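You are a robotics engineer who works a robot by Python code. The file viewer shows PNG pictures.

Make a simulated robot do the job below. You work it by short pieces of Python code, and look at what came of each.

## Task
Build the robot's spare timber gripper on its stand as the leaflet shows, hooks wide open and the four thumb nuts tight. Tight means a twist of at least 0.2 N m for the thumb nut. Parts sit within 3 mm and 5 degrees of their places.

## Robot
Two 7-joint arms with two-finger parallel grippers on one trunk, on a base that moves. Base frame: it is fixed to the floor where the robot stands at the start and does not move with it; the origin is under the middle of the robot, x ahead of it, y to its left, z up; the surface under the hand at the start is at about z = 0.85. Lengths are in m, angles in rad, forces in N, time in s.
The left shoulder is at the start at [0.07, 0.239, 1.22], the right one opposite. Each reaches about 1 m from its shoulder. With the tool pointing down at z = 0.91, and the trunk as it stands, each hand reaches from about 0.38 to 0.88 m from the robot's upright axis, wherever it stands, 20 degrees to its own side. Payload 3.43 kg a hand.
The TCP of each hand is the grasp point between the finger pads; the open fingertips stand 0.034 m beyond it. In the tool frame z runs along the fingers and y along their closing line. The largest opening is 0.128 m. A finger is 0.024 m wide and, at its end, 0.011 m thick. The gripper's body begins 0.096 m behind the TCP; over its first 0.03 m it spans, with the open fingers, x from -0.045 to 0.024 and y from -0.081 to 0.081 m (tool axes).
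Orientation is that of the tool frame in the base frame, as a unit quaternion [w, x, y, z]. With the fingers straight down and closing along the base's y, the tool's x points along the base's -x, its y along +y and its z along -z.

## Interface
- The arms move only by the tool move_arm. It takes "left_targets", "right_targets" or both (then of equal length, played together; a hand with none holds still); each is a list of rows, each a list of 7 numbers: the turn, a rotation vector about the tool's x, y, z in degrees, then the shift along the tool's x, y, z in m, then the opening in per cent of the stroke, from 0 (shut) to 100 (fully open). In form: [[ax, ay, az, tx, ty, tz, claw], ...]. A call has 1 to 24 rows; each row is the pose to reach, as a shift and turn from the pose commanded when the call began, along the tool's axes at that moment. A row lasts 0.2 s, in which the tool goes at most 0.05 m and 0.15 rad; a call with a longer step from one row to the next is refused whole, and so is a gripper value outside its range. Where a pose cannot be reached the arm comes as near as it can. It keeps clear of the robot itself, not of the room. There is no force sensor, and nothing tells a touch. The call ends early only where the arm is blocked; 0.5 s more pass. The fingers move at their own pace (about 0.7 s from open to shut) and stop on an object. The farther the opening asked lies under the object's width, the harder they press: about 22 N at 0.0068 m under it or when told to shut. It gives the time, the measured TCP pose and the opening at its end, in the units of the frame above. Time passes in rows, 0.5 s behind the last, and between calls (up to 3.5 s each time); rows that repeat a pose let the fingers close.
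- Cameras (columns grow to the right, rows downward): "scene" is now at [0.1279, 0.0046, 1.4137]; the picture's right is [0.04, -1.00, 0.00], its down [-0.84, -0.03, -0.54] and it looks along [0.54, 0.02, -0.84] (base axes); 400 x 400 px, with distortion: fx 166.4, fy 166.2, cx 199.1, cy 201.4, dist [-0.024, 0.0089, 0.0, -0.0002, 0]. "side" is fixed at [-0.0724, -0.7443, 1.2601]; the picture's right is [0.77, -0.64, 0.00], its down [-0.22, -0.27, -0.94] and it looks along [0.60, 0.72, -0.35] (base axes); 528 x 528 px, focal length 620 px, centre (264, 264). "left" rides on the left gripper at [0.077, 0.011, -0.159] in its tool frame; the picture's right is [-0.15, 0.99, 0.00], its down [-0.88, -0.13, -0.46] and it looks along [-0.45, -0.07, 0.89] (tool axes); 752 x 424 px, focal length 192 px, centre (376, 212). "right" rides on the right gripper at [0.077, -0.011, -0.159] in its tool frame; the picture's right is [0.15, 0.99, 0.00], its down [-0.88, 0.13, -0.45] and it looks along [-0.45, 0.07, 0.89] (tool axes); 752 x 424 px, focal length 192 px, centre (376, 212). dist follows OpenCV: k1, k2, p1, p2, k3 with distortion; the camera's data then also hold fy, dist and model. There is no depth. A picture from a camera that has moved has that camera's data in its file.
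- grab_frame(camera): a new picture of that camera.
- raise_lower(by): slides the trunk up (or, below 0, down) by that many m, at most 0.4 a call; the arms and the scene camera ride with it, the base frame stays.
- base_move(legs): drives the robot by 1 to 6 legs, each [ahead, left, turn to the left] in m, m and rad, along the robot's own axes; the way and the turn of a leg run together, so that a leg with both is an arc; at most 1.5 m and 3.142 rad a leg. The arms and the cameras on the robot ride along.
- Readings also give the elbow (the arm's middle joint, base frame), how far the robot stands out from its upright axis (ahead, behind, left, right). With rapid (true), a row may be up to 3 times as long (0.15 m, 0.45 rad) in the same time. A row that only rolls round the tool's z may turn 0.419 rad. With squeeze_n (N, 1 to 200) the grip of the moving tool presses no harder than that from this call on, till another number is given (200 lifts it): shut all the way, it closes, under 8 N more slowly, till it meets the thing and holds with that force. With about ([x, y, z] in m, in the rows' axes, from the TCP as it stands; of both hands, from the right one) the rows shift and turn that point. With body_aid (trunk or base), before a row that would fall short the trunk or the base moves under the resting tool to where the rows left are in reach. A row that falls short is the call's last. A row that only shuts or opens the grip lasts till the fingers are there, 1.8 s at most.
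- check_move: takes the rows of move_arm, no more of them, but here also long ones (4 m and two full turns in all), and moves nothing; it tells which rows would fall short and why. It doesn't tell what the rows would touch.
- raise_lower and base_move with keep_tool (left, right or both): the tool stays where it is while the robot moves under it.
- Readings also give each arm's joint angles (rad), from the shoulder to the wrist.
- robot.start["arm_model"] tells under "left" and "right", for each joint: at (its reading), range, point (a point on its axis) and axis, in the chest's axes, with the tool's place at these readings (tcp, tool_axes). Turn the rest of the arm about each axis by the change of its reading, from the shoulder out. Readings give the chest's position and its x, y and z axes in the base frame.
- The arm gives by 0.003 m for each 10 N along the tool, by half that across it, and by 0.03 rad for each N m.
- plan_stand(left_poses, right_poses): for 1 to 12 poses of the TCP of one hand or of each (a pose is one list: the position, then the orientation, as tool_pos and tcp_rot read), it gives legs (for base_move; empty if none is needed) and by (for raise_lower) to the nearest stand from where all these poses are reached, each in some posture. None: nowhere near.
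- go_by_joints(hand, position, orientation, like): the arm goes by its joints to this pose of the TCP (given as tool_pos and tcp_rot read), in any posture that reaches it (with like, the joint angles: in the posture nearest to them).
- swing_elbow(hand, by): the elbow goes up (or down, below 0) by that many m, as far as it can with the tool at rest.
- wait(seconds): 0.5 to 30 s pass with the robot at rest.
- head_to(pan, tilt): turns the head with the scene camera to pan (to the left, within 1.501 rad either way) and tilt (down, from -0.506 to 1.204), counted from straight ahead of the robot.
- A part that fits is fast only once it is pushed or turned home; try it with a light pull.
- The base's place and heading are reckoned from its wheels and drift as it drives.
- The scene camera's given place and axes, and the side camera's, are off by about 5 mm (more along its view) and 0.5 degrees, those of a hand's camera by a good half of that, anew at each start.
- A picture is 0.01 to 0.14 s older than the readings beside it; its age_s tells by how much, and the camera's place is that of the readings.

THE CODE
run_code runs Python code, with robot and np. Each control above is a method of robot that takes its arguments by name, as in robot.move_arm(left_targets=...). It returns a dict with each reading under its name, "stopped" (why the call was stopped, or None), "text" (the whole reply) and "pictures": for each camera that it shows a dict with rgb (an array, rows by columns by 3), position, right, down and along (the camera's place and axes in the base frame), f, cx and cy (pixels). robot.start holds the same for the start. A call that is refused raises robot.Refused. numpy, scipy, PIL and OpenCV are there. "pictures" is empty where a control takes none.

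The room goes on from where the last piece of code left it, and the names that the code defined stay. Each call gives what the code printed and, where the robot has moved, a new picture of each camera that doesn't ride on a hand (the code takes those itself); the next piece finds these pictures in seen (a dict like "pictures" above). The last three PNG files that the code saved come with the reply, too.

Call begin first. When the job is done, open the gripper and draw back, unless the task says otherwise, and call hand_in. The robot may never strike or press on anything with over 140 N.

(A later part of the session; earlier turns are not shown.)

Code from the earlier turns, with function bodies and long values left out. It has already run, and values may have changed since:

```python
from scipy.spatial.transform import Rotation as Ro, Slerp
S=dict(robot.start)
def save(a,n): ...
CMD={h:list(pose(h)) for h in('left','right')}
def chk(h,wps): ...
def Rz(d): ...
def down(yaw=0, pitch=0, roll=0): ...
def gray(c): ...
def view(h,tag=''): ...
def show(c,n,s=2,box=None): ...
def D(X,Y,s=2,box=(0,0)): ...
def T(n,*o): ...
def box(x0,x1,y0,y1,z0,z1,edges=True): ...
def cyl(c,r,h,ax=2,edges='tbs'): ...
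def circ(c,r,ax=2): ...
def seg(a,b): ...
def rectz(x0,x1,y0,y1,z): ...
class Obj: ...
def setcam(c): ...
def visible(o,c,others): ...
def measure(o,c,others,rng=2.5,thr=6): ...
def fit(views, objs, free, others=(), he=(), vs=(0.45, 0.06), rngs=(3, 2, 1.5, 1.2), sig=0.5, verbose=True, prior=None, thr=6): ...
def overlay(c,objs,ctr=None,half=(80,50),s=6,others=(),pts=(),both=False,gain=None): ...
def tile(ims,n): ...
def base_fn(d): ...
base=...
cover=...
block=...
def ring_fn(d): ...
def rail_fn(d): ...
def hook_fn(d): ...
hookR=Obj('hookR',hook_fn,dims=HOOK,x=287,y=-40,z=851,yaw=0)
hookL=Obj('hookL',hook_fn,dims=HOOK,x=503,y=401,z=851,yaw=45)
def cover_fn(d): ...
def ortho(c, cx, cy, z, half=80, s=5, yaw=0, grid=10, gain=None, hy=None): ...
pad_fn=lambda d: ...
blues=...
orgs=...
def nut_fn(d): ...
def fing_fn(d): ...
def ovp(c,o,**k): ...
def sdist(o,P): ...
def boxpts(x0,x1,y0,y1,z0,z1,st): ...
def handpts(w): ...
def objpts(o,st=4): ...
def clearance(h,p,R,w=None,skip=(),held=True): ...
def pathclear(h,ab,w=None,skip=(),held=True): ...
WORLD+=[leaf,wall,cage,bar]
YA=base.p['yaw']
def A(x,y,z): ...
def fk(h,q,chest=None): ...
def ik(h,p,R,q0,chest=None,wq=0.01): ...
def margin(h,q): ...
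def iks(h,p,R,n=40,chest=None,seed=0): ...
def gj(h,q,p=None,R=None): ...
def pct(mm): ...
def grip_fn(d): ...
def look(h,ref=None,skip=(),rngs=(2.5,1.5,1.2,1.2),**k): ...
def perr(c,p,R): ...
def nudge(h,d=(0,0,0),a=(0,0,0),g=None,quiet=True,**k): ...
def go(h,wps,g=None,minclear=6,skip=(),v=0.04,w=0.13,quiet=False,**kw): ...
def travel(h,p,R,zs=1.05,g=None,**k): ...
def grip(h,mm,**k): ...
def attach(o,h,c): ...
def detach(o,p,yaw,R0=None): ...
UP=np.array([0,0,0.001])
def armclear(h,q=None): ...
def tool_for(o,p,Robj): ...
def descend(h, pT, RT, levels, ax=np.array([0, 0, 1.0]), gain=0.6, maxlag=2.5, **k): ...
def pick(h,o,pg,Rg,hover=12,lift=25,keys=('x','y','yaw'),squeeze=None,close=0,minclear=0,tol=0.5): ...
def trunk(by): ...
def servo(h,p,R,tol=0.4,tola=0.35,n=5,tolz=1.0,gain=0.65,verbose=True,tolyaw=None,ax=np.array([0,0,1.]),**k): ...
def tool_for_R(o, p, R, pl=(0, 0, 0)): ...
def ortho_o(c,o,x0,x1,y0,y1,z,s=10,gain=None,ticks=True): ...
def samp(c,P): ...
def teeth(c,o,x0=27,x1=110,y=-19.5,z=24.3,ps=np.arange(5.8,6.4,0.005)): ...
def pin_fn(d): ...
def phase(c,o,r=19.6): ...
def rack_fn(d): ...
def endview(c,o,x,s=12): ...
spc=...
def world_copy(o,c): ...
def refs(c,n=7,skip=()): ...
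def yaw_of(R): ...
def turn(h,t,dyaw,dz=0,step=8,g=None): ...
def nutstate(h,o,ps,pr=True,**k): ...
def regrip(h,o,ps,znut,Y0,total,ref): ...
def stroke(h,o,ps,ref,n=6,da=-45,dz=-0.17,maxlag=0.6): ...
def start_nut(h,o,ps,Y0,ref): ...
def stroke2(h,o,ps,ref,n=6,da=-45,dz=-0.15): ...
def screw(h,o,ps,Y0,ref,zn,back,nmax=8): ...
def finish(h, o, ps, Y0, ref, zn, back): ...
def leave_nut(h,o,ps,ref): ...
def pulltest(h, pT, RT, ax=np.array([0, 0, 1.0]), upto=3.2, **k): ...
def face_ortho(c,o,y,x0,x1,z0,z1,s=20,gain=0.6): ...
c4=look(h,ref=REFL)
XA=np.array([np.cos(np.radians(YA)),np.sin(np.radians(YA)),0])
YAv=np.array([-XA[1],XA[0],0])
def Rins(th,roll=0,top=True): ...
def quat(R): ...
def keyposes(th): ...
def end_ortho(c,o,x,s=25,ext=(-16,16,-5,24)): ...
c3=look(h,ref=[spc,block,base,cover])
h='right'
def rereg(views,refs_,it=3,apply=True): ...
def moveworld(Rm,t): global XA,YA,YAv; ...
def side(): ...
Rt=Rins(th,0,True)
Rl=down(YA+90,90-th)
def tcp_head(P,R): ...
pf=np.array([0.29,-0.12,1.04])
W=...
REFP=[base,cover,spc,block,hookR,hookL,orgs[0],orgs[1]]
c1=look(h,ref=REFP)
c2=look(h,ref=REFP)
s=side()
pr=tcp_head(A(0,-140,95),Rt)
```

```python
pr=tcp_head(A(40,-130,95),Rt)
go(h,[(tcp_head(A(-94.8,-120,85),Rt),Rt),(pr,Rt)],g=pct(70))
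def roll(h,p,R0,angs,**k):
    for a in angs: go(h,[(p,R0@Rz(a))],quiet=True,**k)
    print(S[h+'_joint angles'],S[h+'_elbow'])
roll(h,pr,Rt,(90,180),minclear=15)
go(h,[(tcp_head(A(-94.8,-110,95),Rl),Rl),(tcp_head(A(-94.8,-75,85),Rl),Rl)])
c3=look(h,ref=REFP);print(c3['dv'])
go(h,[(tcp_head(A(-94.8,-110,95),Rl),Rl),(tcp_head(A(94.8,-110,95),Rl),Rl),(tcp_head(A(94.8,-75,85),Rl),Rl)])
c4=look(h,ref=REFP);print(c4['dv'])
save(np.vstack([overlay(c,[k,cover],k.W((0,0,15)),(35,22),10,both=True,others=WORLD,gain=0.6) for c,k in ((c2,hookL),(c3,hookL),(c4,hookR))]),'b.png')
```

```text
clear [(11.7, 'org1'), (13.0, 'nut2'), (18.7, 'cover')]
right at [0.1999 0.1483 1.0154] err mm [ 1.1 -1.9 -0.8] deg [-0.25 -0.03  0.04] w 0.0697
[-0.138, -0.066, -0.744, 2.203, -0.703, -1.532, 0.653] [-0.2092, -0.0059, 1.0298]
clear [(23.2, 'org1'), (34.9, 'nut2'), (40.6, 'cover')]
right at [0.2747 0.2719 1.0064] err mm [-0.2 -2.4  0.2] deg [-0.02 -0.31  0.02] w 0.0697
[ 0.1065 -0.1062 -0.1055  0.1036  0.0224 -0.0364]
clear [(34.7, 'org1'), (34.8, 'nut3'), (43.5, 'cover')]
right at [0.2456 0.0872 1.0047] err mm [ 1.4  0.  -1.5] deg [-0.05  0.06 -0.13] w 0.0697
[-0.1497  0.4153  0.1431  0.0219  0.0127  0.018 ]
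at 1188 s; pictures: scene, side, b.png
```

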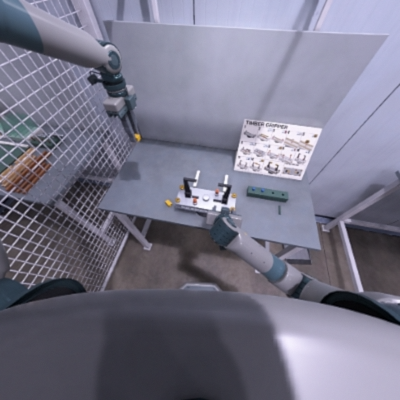

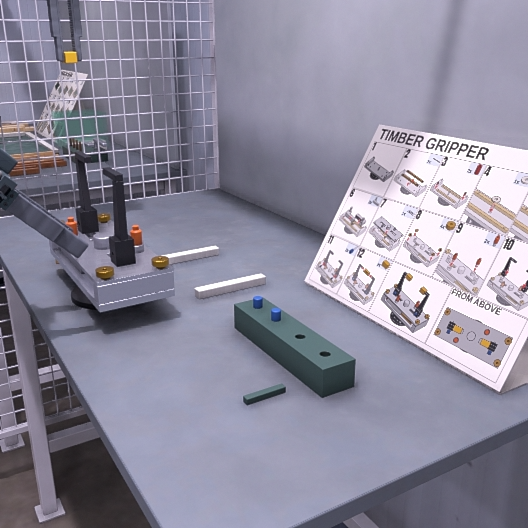

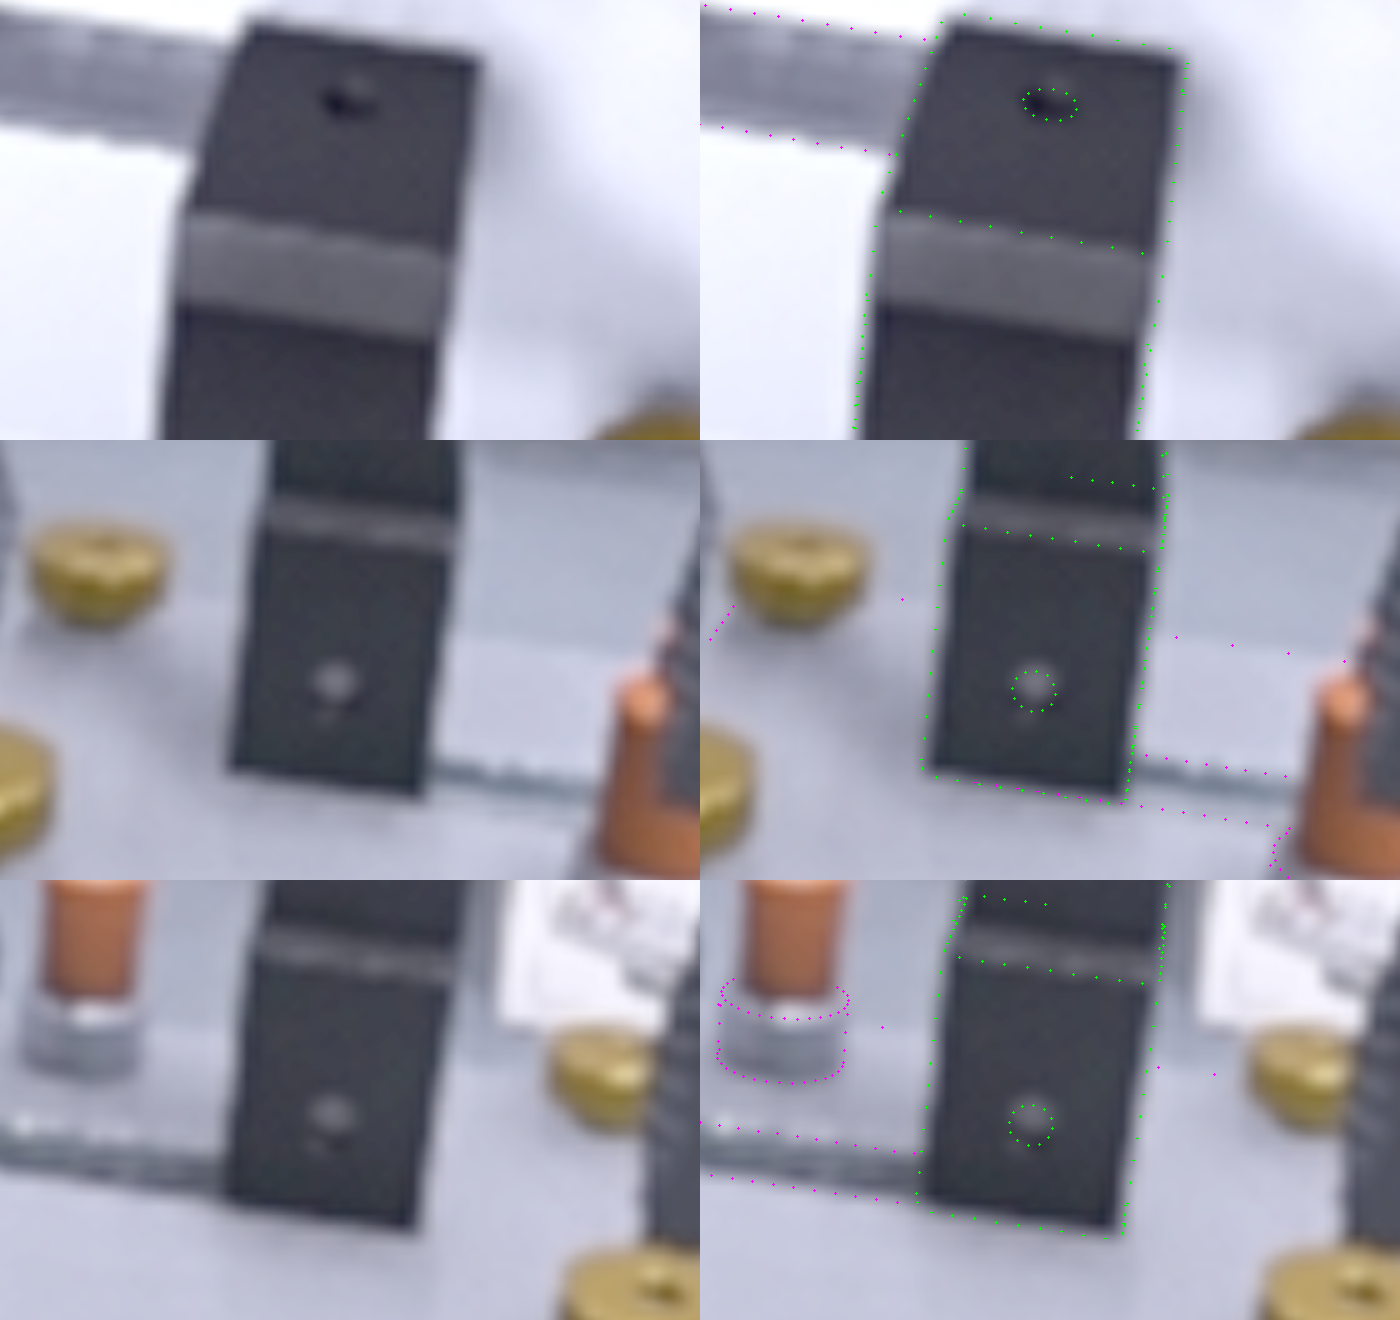

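```python
PD=dict(r=6.45,h=14.9,rs=2.5,L=35.)
def pin_fn(d): return [cyl((0,0,0),d.r,d.h),cyl((0,0,-d.L),d.rs,d.L,2,'bs')]
for b in blues: b.fn=pin_fn;b.d=PD;b.ns={}
Rl=down(YA+90,45);Rt=Rins(45,0,True)
o=blues[1]
def pin_grasp(o): return o.W((0,0,1.0))-Rl@np.array([12,0,34.])/1000
pg=pin_grasp(o)
go(h,[(tcp_head(A(130,-120,110),Rl),Rl),(np.array([0.30,-0.12,1.0]),Rl),(pg+40*UP,Rl),(pg+18*UP,Rl)],g=pct(28))
print(S['right_joint angles'],S['right_elbow'],armclear(h))
REFB=[block,base,cover,spc,hookR,hookL]
c1=look(h,ref=REFB);print(c1['dv'])
s=side()
fit([c1],[o,blues[0]],{o:['x','y'],blues[0]:['x','y']},others=WORLD,vs=None)
save(overlay(c1,[o,block,blues[0]],o.W((0,0,5)),(45,30),9,both=True,others=WORLD,gain=0.7),'b.png')
save(overlay(s,[o,block,blues[0]],o.W((0,0,15)),(45,35),9,both=True,others=WORLD,gain=0.8,pts=[c1['TP']+c1['TR']@np.array([x,y,34.])/1000 for x in (12,-12) for y in (14,25,-14,-25)]),'a.png')
```

```text
clear [(8.6, 'blue1'), (18.9, 'block'), (19.0, 'blue0')]
right at [ 0.4313 -0.1499  0.9399] err mm [ 0.   1.8 -0.2] deg [-0.05  0.06 -0.13] w 0.0282
[0.356, 0.632, -0.672, 1.688, 0.106, -1.045, 0.925] [-0.0258, -0.2943, 1.1281] [(133, 'hookR'), (147, 'cover'), (151, 'base')]
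[ 0.2798 -0.6063 -0.3581  0.0078 -0.0493  0.0059]
n 80 med|r| 0.23
  blue1 x=446.81(0.31) y=-153.82(0.16)
  blue0 x=455.22(0.32) y=-104.37(0.16)
at 1192 s; pictures: scene, side, b.png, a.png
```

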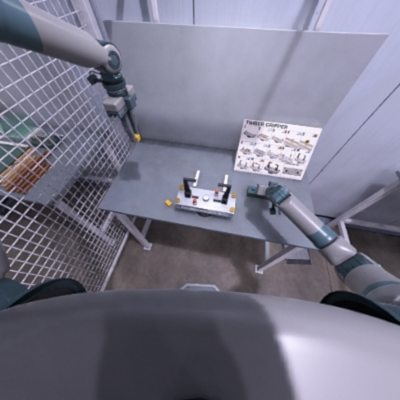

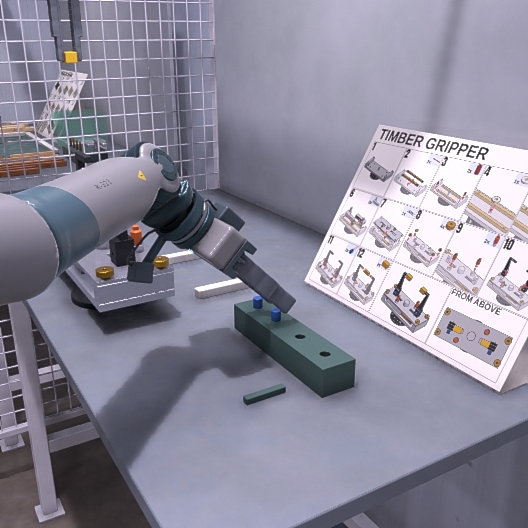

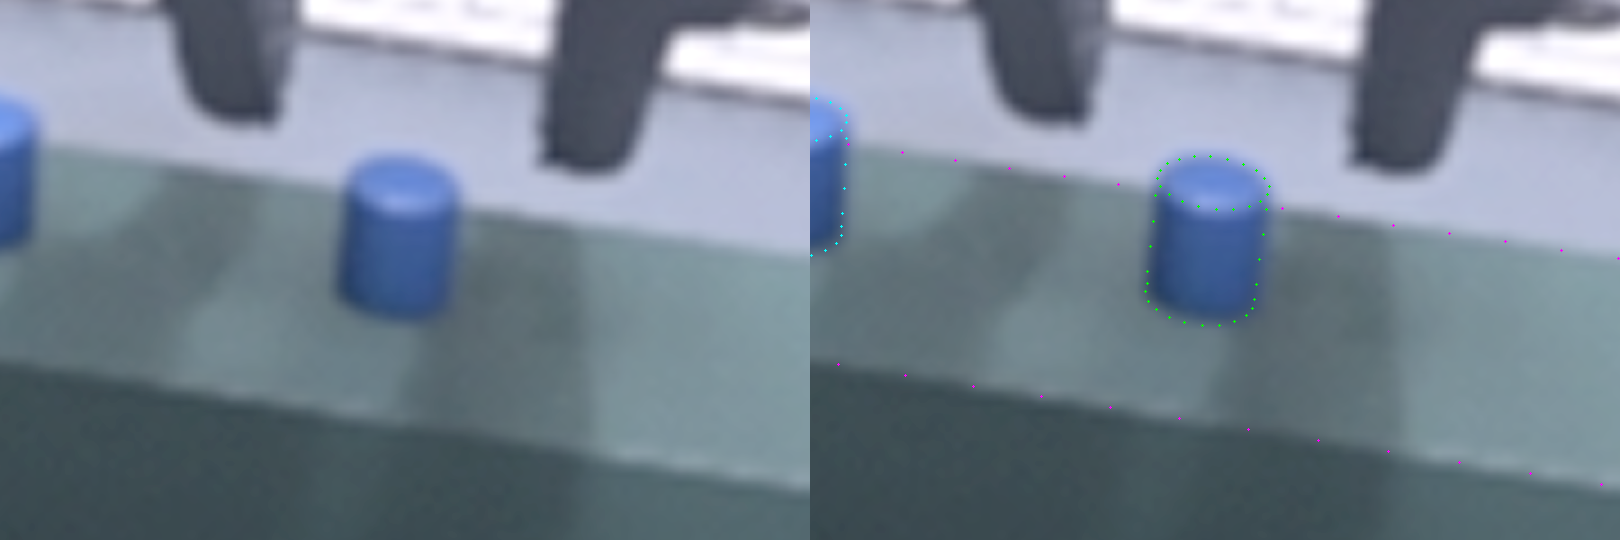

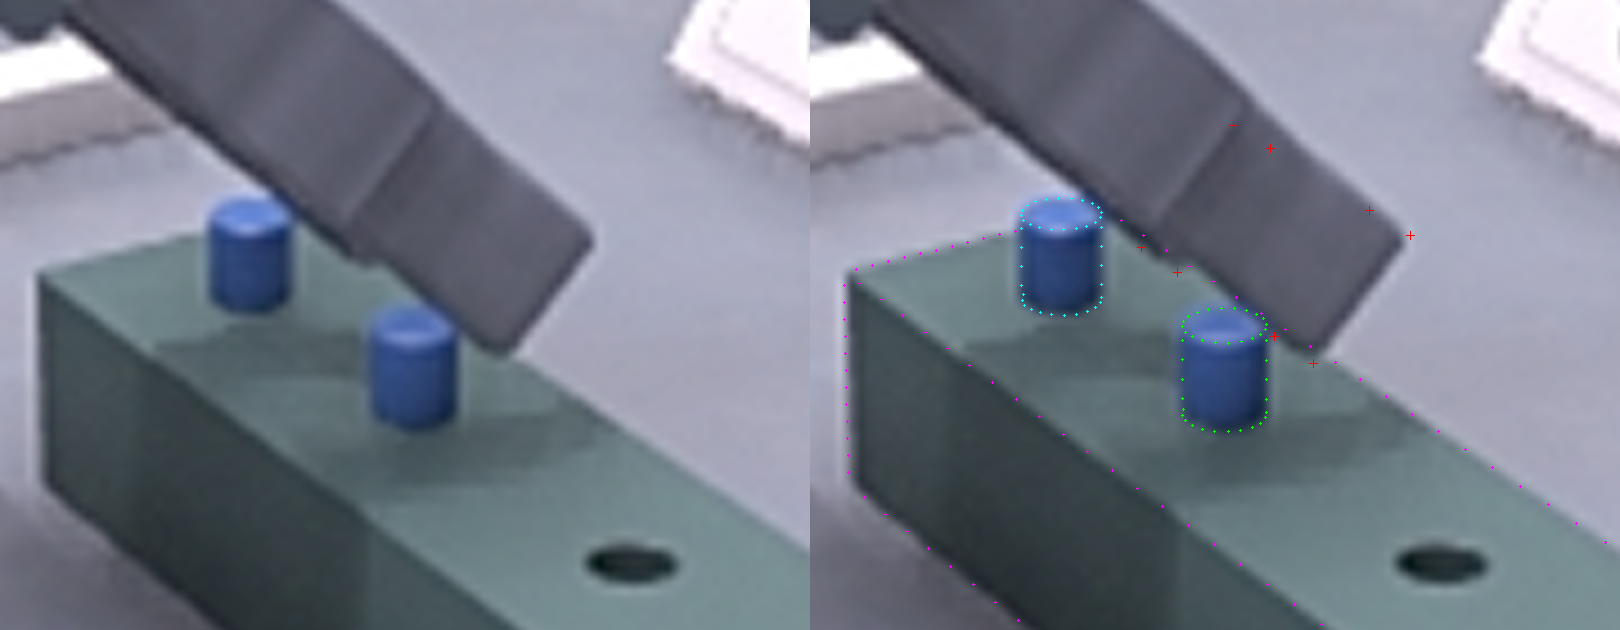

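```python
def pick_pin(o):
    pg=pin_grasp(o)
    c=servo(h,pg+15*UP,Rl,tol=0.5,n=3,ref=REFB)
    c,lag=descend(h,pg,Rl,[8,3,0.5],ref=REFB)
    e,a=perr(c,pg,Rl)
    if np.abs(e).max()>0.7:
        c=servo(h,pg,Rl,tol=0.5,tolz=0.6,n=2,ref=REFB)
    w=grip(h,0);c=look(h,ref=REFB);print('gripped',w,*perr(c,pg,Rl))
    attach(o,h,c);print({k:round(float(v),2) for k,v in o.p.items()})
    p0=c['TP'].copy()
    c,lag=descend(h,p0,Rl,[3,7,12,18,24,30,36,42,50],ref=REFB,maxlag=9)
    return c
c=pick_pin(o)
s=side()
save(overlay(c,[o,block],o.W((0,0,-10),c),(45,40),9,both=True,others=WORLD,gain=0.7),'b.png')
save(overlay(s,[world_copy(o,c),block],o.W((0,0,-15),c),(40,40),9,both=True,others=WORLD,gain=0.8),'a.png')
```

```text
servo [-0.21 -0.04 -2.39] [-0.07  0.06 -0.03]
  servo [-0.67  0.55 -1.37] [-0.05 -0.04 -0.02]
  servo [-0.57 -0.43  0.16] [-0.06 -0.   -0.01]
  servo [0.46 0.37 0.59] [-0.12  0.02  0.02]
  aim 8.0 at 8.45 lag 0.45 lat [ 0.02 -0.09  0.  ] ang [0.01 0.03 0.05] w 0.0282
  aim 3.0 at 3.22 lag 0.22 lat [0.08 0.25 0.  ] ang [-0.06  0.04  0.  ] w 0.0282
  aim 0.5 at 1.15 lag 0.65 lat [ 0.31 -0.34  0.  ] ang [-0.09  0.11  0.  ] w 0.0282
  servo [ 0.31 -0.33 -1.17] [-0.1   0.12 -0.  ]
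  servo [-0.1  -0.69 -0.04] [-0.08 -0.04  0.02]
  servo [-0.   -0.71 -0.04] [-0.08 -0.01  0.01]
gripped 12.200000000000001 [-0.0008 -0.6115 -0.0055] [-0.0547  0.0164  0.0146]
{'x': 12.65, 'y': -0.63, 'z': 34.78, 'yaw': 0.0, 'rx': 0.0, 'ry': 0.0}
  aim 3.0 at 2.03 lag -0.97 lat [0.39 0.67 0.  ] ang [-0.1 -0.  -0. ] w 0.0122
  aim 7.0 at 6.82 lag -0.18 lat [0.28 1.38 0.  ] ang [-0.08 -0.   -0.04] w 0.0122
  aim 12.0 at 11.75 lag -0.25 lat [0.55 0.36 0.  ] ang [-0.04 -0.03 -0.01] w 0.0122
  aim 18.0 at 17.37 lag -0.63 lat [0.11 0.43 0.  ] ang [-0.12 -0.12 -0.06] w 0.0122
  aim 24.0 at 22.77 lag -1.23 lat [-0.54  0.28  0.  ] ang [ 0.09 -0.16  0.06] w 0.0122
  aim 30.0 at 28.84 lag -1.16 lat [ 0.34 -0.06  0.  ] ang [ 0.13 -0.11  0.1 ] w 0.0122
  aim 36.0 at 35.55 lag -0.45 lat [-0.33 -1.26  0.  ] ang [-0.03  0.04 -0.05] w 0.0122
  aim 42.0 at 41.18 lag -0.82 lat [-0.29  0.19  0.  ] ang [-0.03 -0.06 -0.03] w 0.0122
  aim 50.0 at 49.13 lag -0.87 lat [-0.24 -0.38  0.  ] ang [-0.03  0.   -0.01] w 0.0122
at 1203 s; pictures: scene, side, b.png, a.png
```

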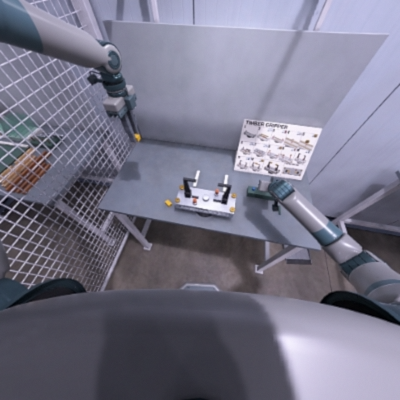

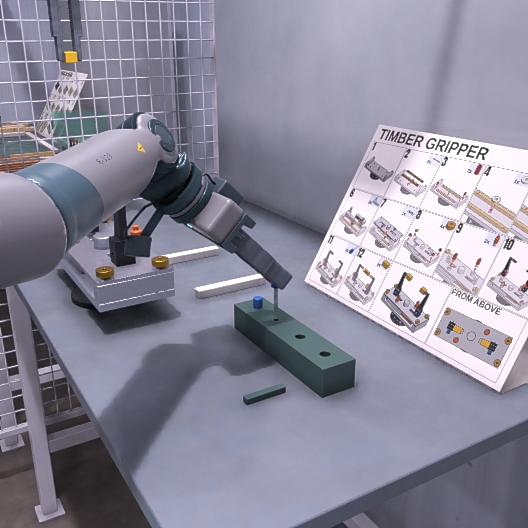

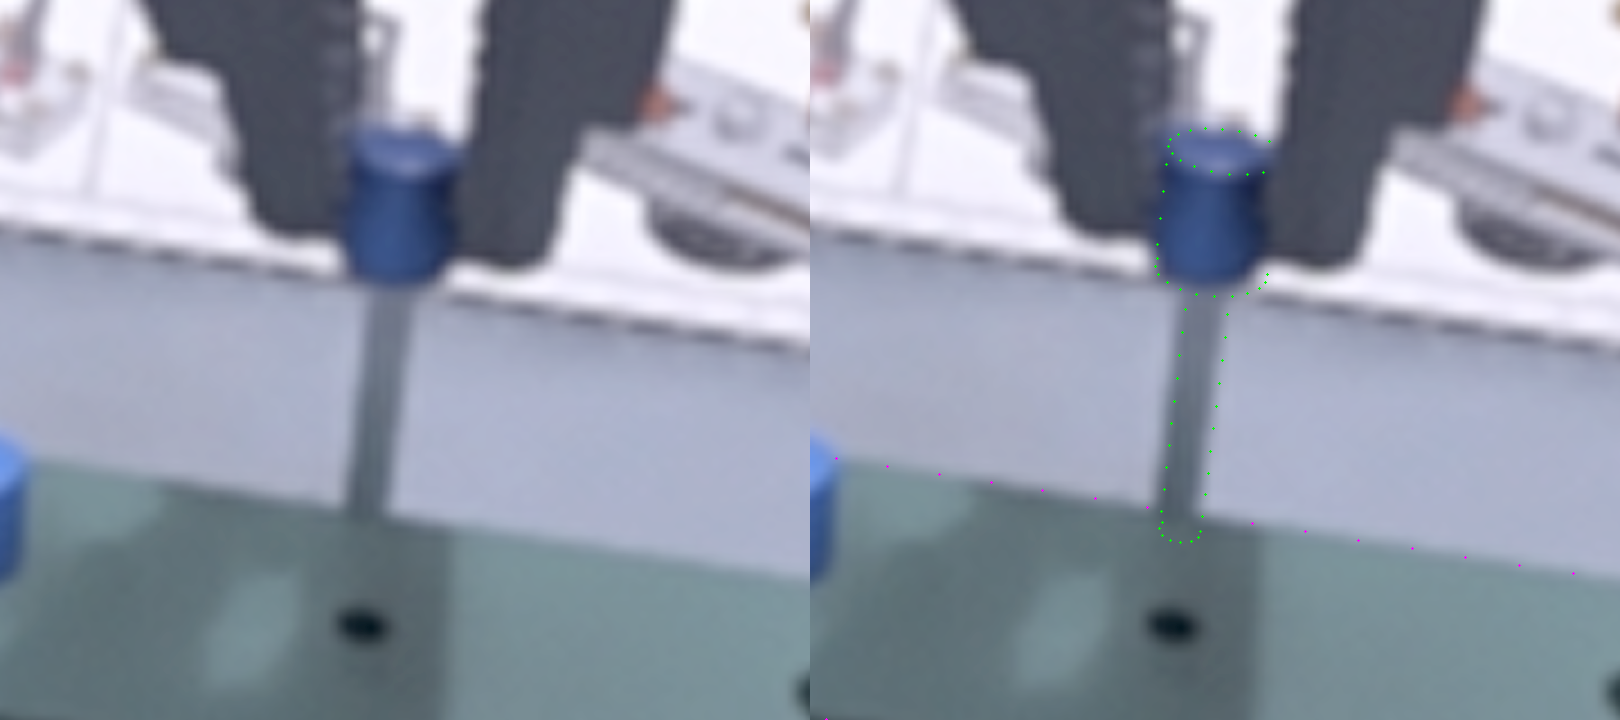

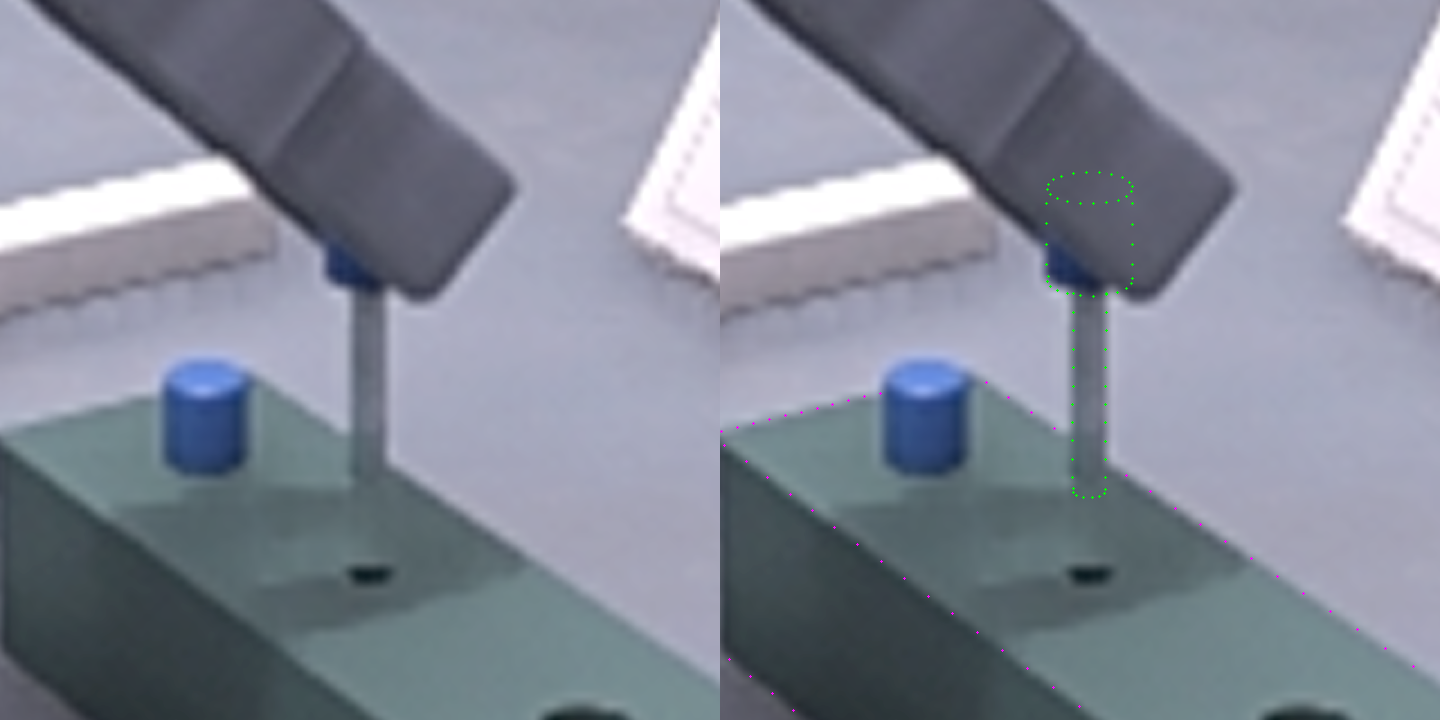

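```python
def sideavg(n=4):
    ss=[side() for _ in range(n)];sa=ss[0];sa['rgb']=np.mean([x['rgb'].astype(float) for x in ss],0).round().astype(np.uint8);sa.pop('lin',None);return sa
def fingers_w(c):
    w=c['w']*1000/2
    f=Obj('fing',lambda d:[box(-12.5,12.5,w,w+11,-10,34.5,0),box(-12.5,12.5,-w-11,-w,-10,34.5,0),box(-14,14,w,w+18,-96,-5,0),box(-14,14,-w-18,-w,-96,-5,0)],x=c['TP'][0]*1000,y=c['TP'][1]*1000,z=c['TP'][2]*1000);f.R0=c['TR'].copy();return f
def inhand_fit(o,c,s,keys,prior=None):
    wc=world_copy(o,c);wc.ns={};f=fingers_w(c)
    fit([c,s],[wc],{wc:keys},others=[f]+[q for q in WORLD if q.frame=='w'],vs=None,rngs=(2,1.5,1.2,1.2),prior=prior)
    t,R=wc.local();tl=c['TR'].T@(t-c['TP'])*1000;Rl_=c['TR'].T@R
    return wc,tl,Rl_
nudge(h,(0,0,25),v=0.02)
c=look(h,ref=REFB);s=sideavg()
fit([s],[block,spc,base,blues[0]],{},others=WORLD+[fingers_w(c)],rngs=(1.5,1.2),verbose=False);print(s['dv'])
wc,tl,Rl_=inhand_fit(o,c,s,['x','y','z','rx','ry','rs','L'])
print(tl,'axis in tool',-Rl_[:,2],'angle',np.degrees(np.arctan2(-Rl_[0,2],-Rl_[2,2])),np.degrees(Rl_[1,2]))
save(overlay(c,[wc,block],wc.W((0,0,-10)),(35,40),9,both=True,others=WORLD,gain=0.7),'b.png')
save(overlay(s,[wc,block],wc.W((0,0,-15)),(30,30),12,both=True,others=WORLD+[fingers_w(c)],gain=0.8),'a.png')
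```

```text
[ 1.4712 -0.4972 -0.3143  0.0623  0.069   0.0623]
n 87 med|r| 0.13
  blue1_w x=446.98(0.31) y=-153.38(0.20) z=963.84(0.26) rx=0.21(0.56) ry=-0.58(0.87) rs=2.66(0.09) L=32.60(0.45)
[12.4269  0.0937 34.6357] axis in tool [0.7005 0.0042 0.7136] angle 44.468650112553846 -0.23902923945949564
at 1204 s; pictures: scene, side, b.png, a.png
```

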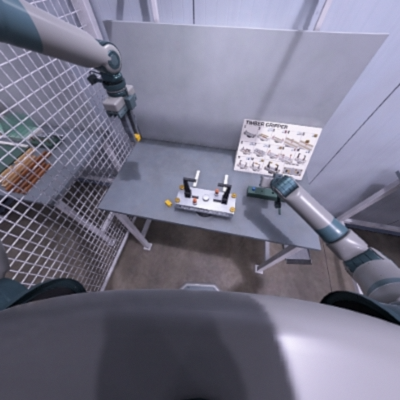

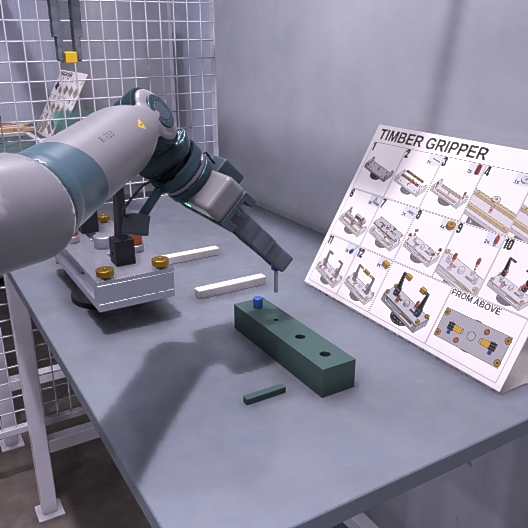

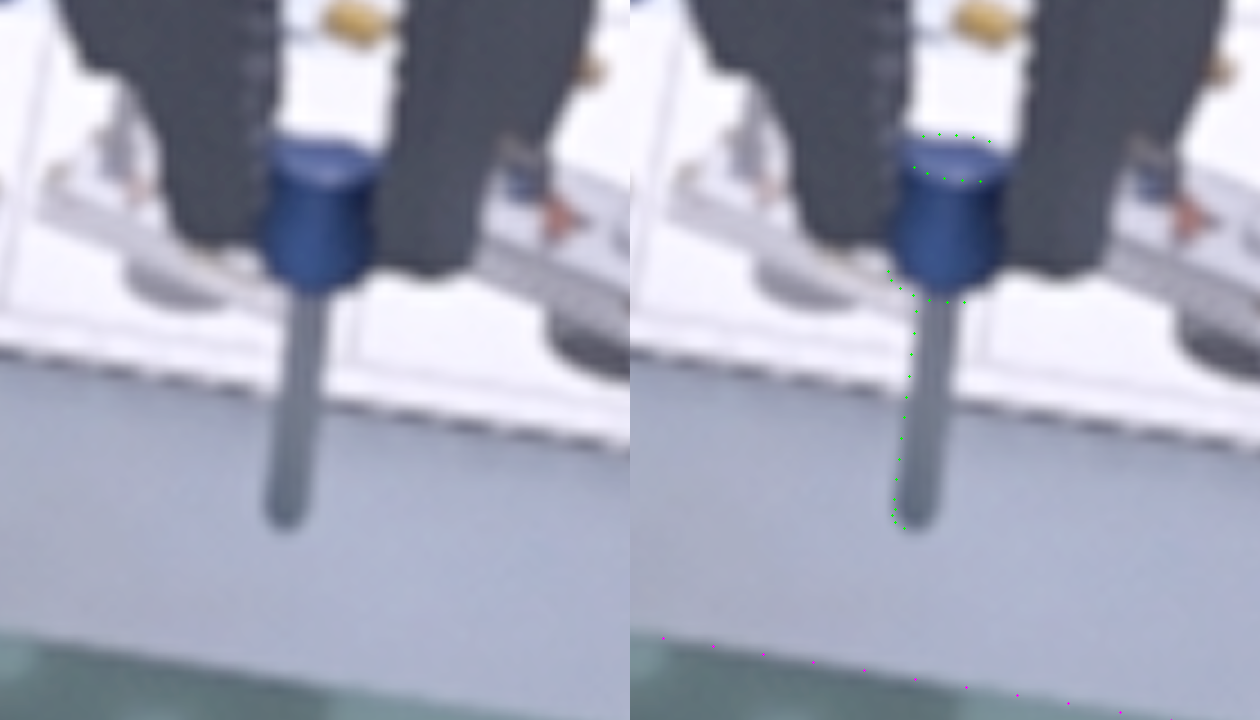

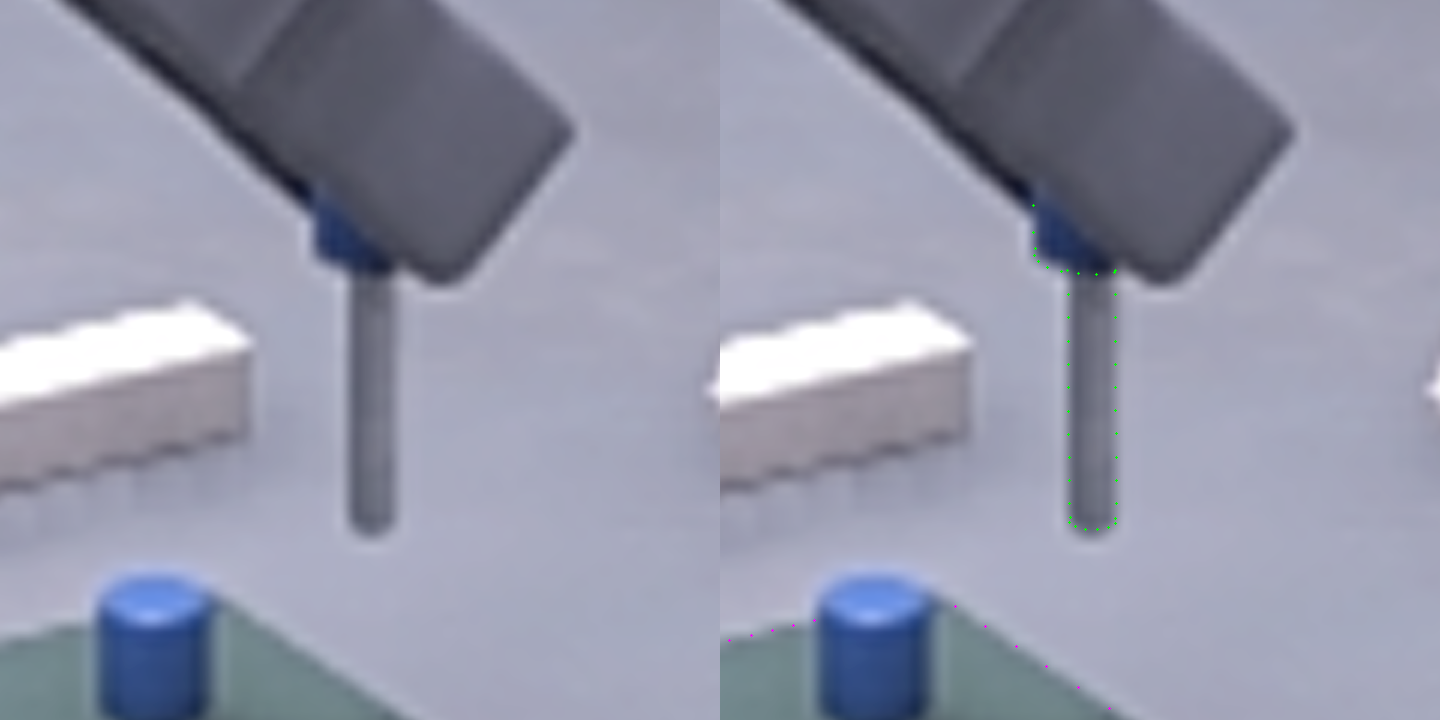

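```python
PD.update(rs=2.6,L=33.)
def set_inhand(o,tl,Rl_):
    o.R0=Rl_.copy();o.p.update(x=tl[0],y=tl[1],z=tl[2],yaw=0,rx=0,ry=0)
set_inhand(o,tl,Rl_)
def pin_pose(o,hk,gap=0.,dx=0,dz=0):
    # tool pose with the pin's head 'gap' mm before the socket's front face
    hole=hk.W((0,0,15.4))+(-15.1*YAv+dx*XA+dz*np.array([0,0,1.]))/1000
    t,R=o.local();d=-R[:,2];R0=Rins(45,0,True)
    v=np.cross(R0@d,YAv);Rr=Ro.from_rotvec(v/np.linalg.norm(v)*np.arcsin(np.linalg.norm(v))).as_matrix()@R0
    return hole-gap/1000*YAv-Rr@t,Rr
pf=np.array([0.29,-0.12,1.04])
go(h,[(np.r_[CMD[h][0][:2],1.02],Rl),(pf,Rl)])
roll(h,pf,Rl,(-90,-180),minclear=15)
pT,RT=pin_pose(o,hookR)
go(h,[(pT-0.085*YAv+25*UP,RT),(pT-0.045*YAv,RT)])
print(S['right_joint angles'],S['right_elbow'])
c=look(h,ref=REFP);print(c['dv'],perr(c,pT-0.045*YAv,RT))
s=sideavg()
save(overlay(c,[o,hookR,cover],A(94.8,-30,51),(40,40),9,both=True,others=WORLD,gain=0.7),'b.png')
save(overlay(s,[world_copy(o,c),hookR,cover],A(94.8,-30,51),(35,25),12,both=True,others=WORLD+[fingers_w(c)],gain=0.8),'a.png')
```

```text
clear [(49.8, 'block'), (53.5, 'blue0'), (88.3, 'table')]
right at [ 0.2904 -0.121   1.0403] err mm [ 0.4 -1.   0.3] deg [0.01 0.05 0.02] w 0.0122
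[0.901, 1.007, -1.599, 2.281, 0.103, -1.386, -1.473] [0.0222, -0.4057, 1.2949]
clear [(11.9, 'cover'), (12.7, 'hookR'), (19.0, 'rackB')]
right at [0.2445 0.0872 0.9689] err mm [0.3 0.3 0.3] deg [-0.04 -0.03 -0.01] w 0.0122
[0.752, 0.463, -1.677, 2.119, -0.077, -1.772, -1.372] [0.0937, -0.2216, 1.1587]
[ 0.4944 -0.0751 -0.5181  0.0323  0.0337 -0.0221] (array([-0.9007, -0.6297,  0.1885]), array([ 0.0224, -0.1256,  0.1158]))
at 1215 s; pictures: scene, side, b.png, a.png
```

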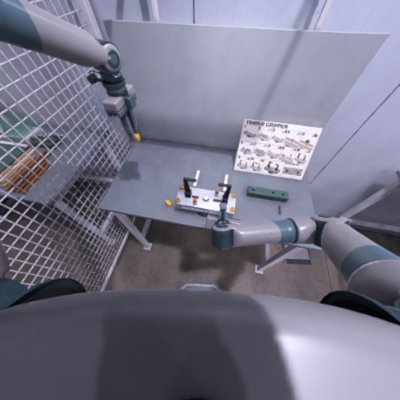

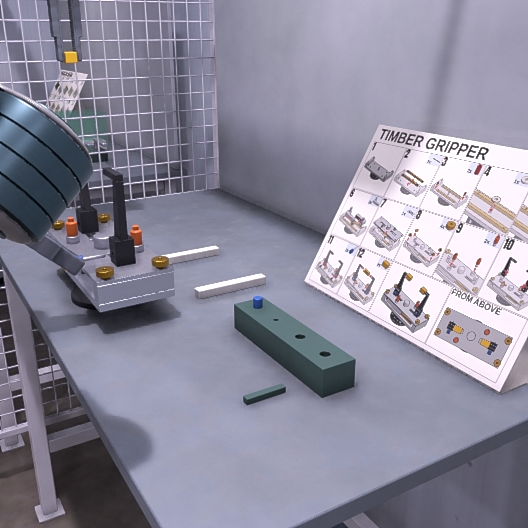

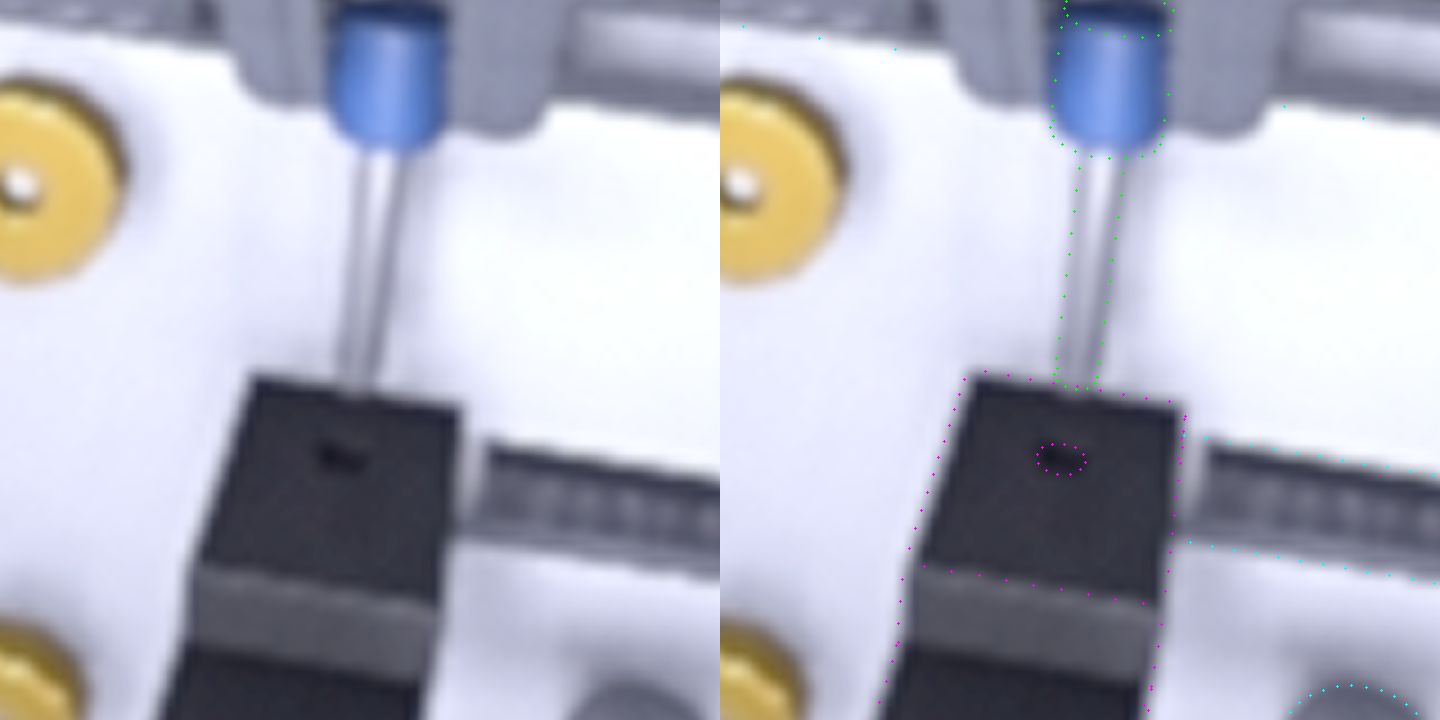

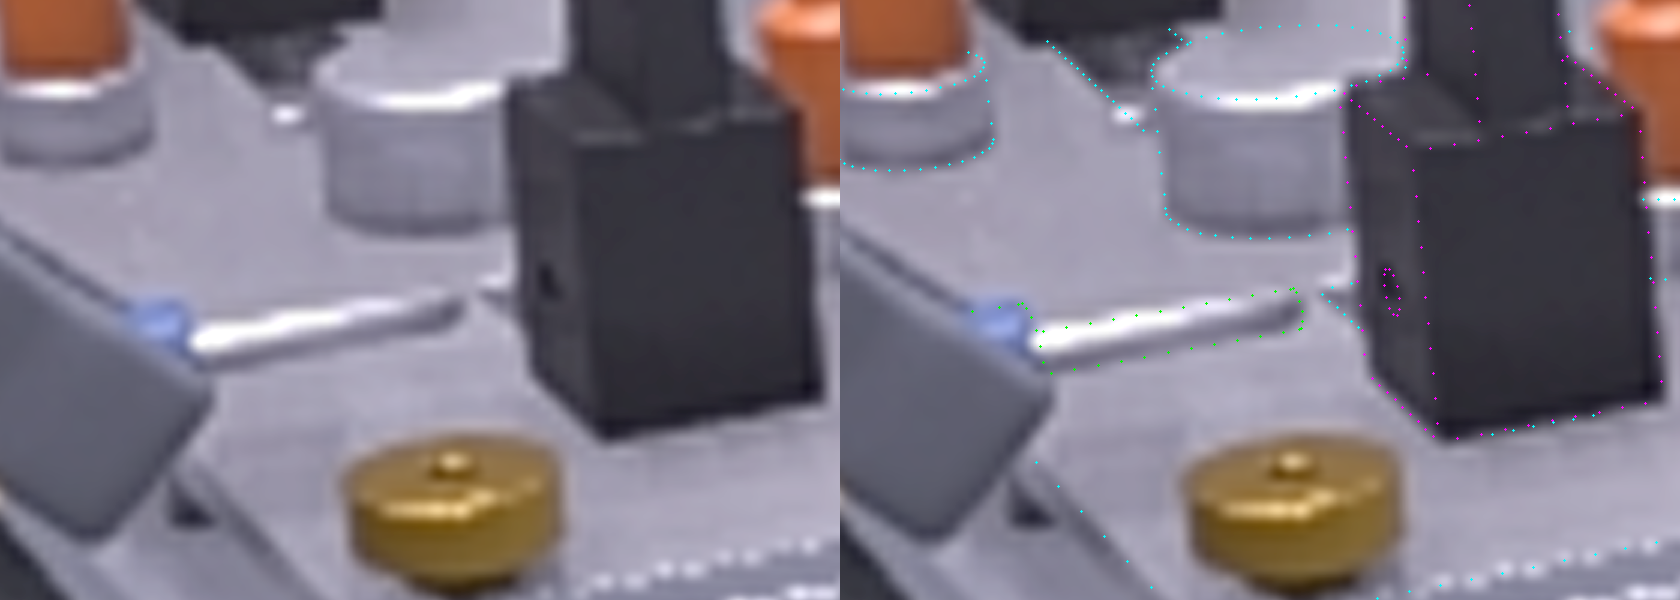

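```python
fit([c,c4],[hookR]+REFP,{hookR:['x','y','yaw']},others=WORLD);print(base.L(hookR.W((0,0,0))))
pT,RT=pin_pose(o,hookR,dz=0.05);ax=-YAv
c=servo(h,pT+0.037*ax,RT,tol=0.35,n=4,ax=ax,ref=REFP)
c,lag=descend(h,pT,RT,[35,33,31.5,30,28],ax=ax,ref=REFP,maxlag=2.0)
s=sideavg(2)
save(overlay(c,[o,hookR,cover],A(94.8,-25,51),(40,40),9,both=True,others=WORLD,gain=0.7),'b.png')
save(overlay(s,[world_copy(o,c),hookR,cover],A(94.8,-30,51),(35,25),12,both=True,others=WORLD+[fingers_w(c)],gain=0.8),'a.png')
```

```text
n 2268 med|r| 0.19
  hookR x=336.70(0.12) y=71.73(0.07) yaw=80.40(0.23)
[95.0568 -0.3038 35.75  ]
  servo [ 7.17 -1.99  0.2 ] [ 0.03 -0.14  0.12]
  servo [ 1.85 -0.42  0.24] [ 0.03 -0.06  0.17]
  servo [-0.22  0.26 -0.16] [ 0.01 -0.14  0.1 ]
  aim 35.0 at 35.75 lag 0.75 lat [-0.05 -0.3  -0.09] ang [ 0.01 -0.08  0.12] w 0.0122
  aim 33.0 at 33.62 lag 0.62 lat [-0.06 -0.35 -0.22] ang [ 0.02 -0.09  0.11] w 0.0122
  aim 31.5 at 32.47 lag 0.97 lat [-0.01 -0.08 -0.02] ang [ 0.01 -0.03  0.13] w 0.0122
  aim 30.0 at 30.41 lag 0.41 lat [0.05 0.33 0.58] ang [ 0.05 -0.16  0.11] w 0.0122
  aim 28.0 at 28.70 lag 0.70 lat [-0.05 -0.32  0.87] ang [ 0.04 -0.09  0.12] w 0.0122
at 1219 s; pictures: scene, side, b.png, a.png
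```

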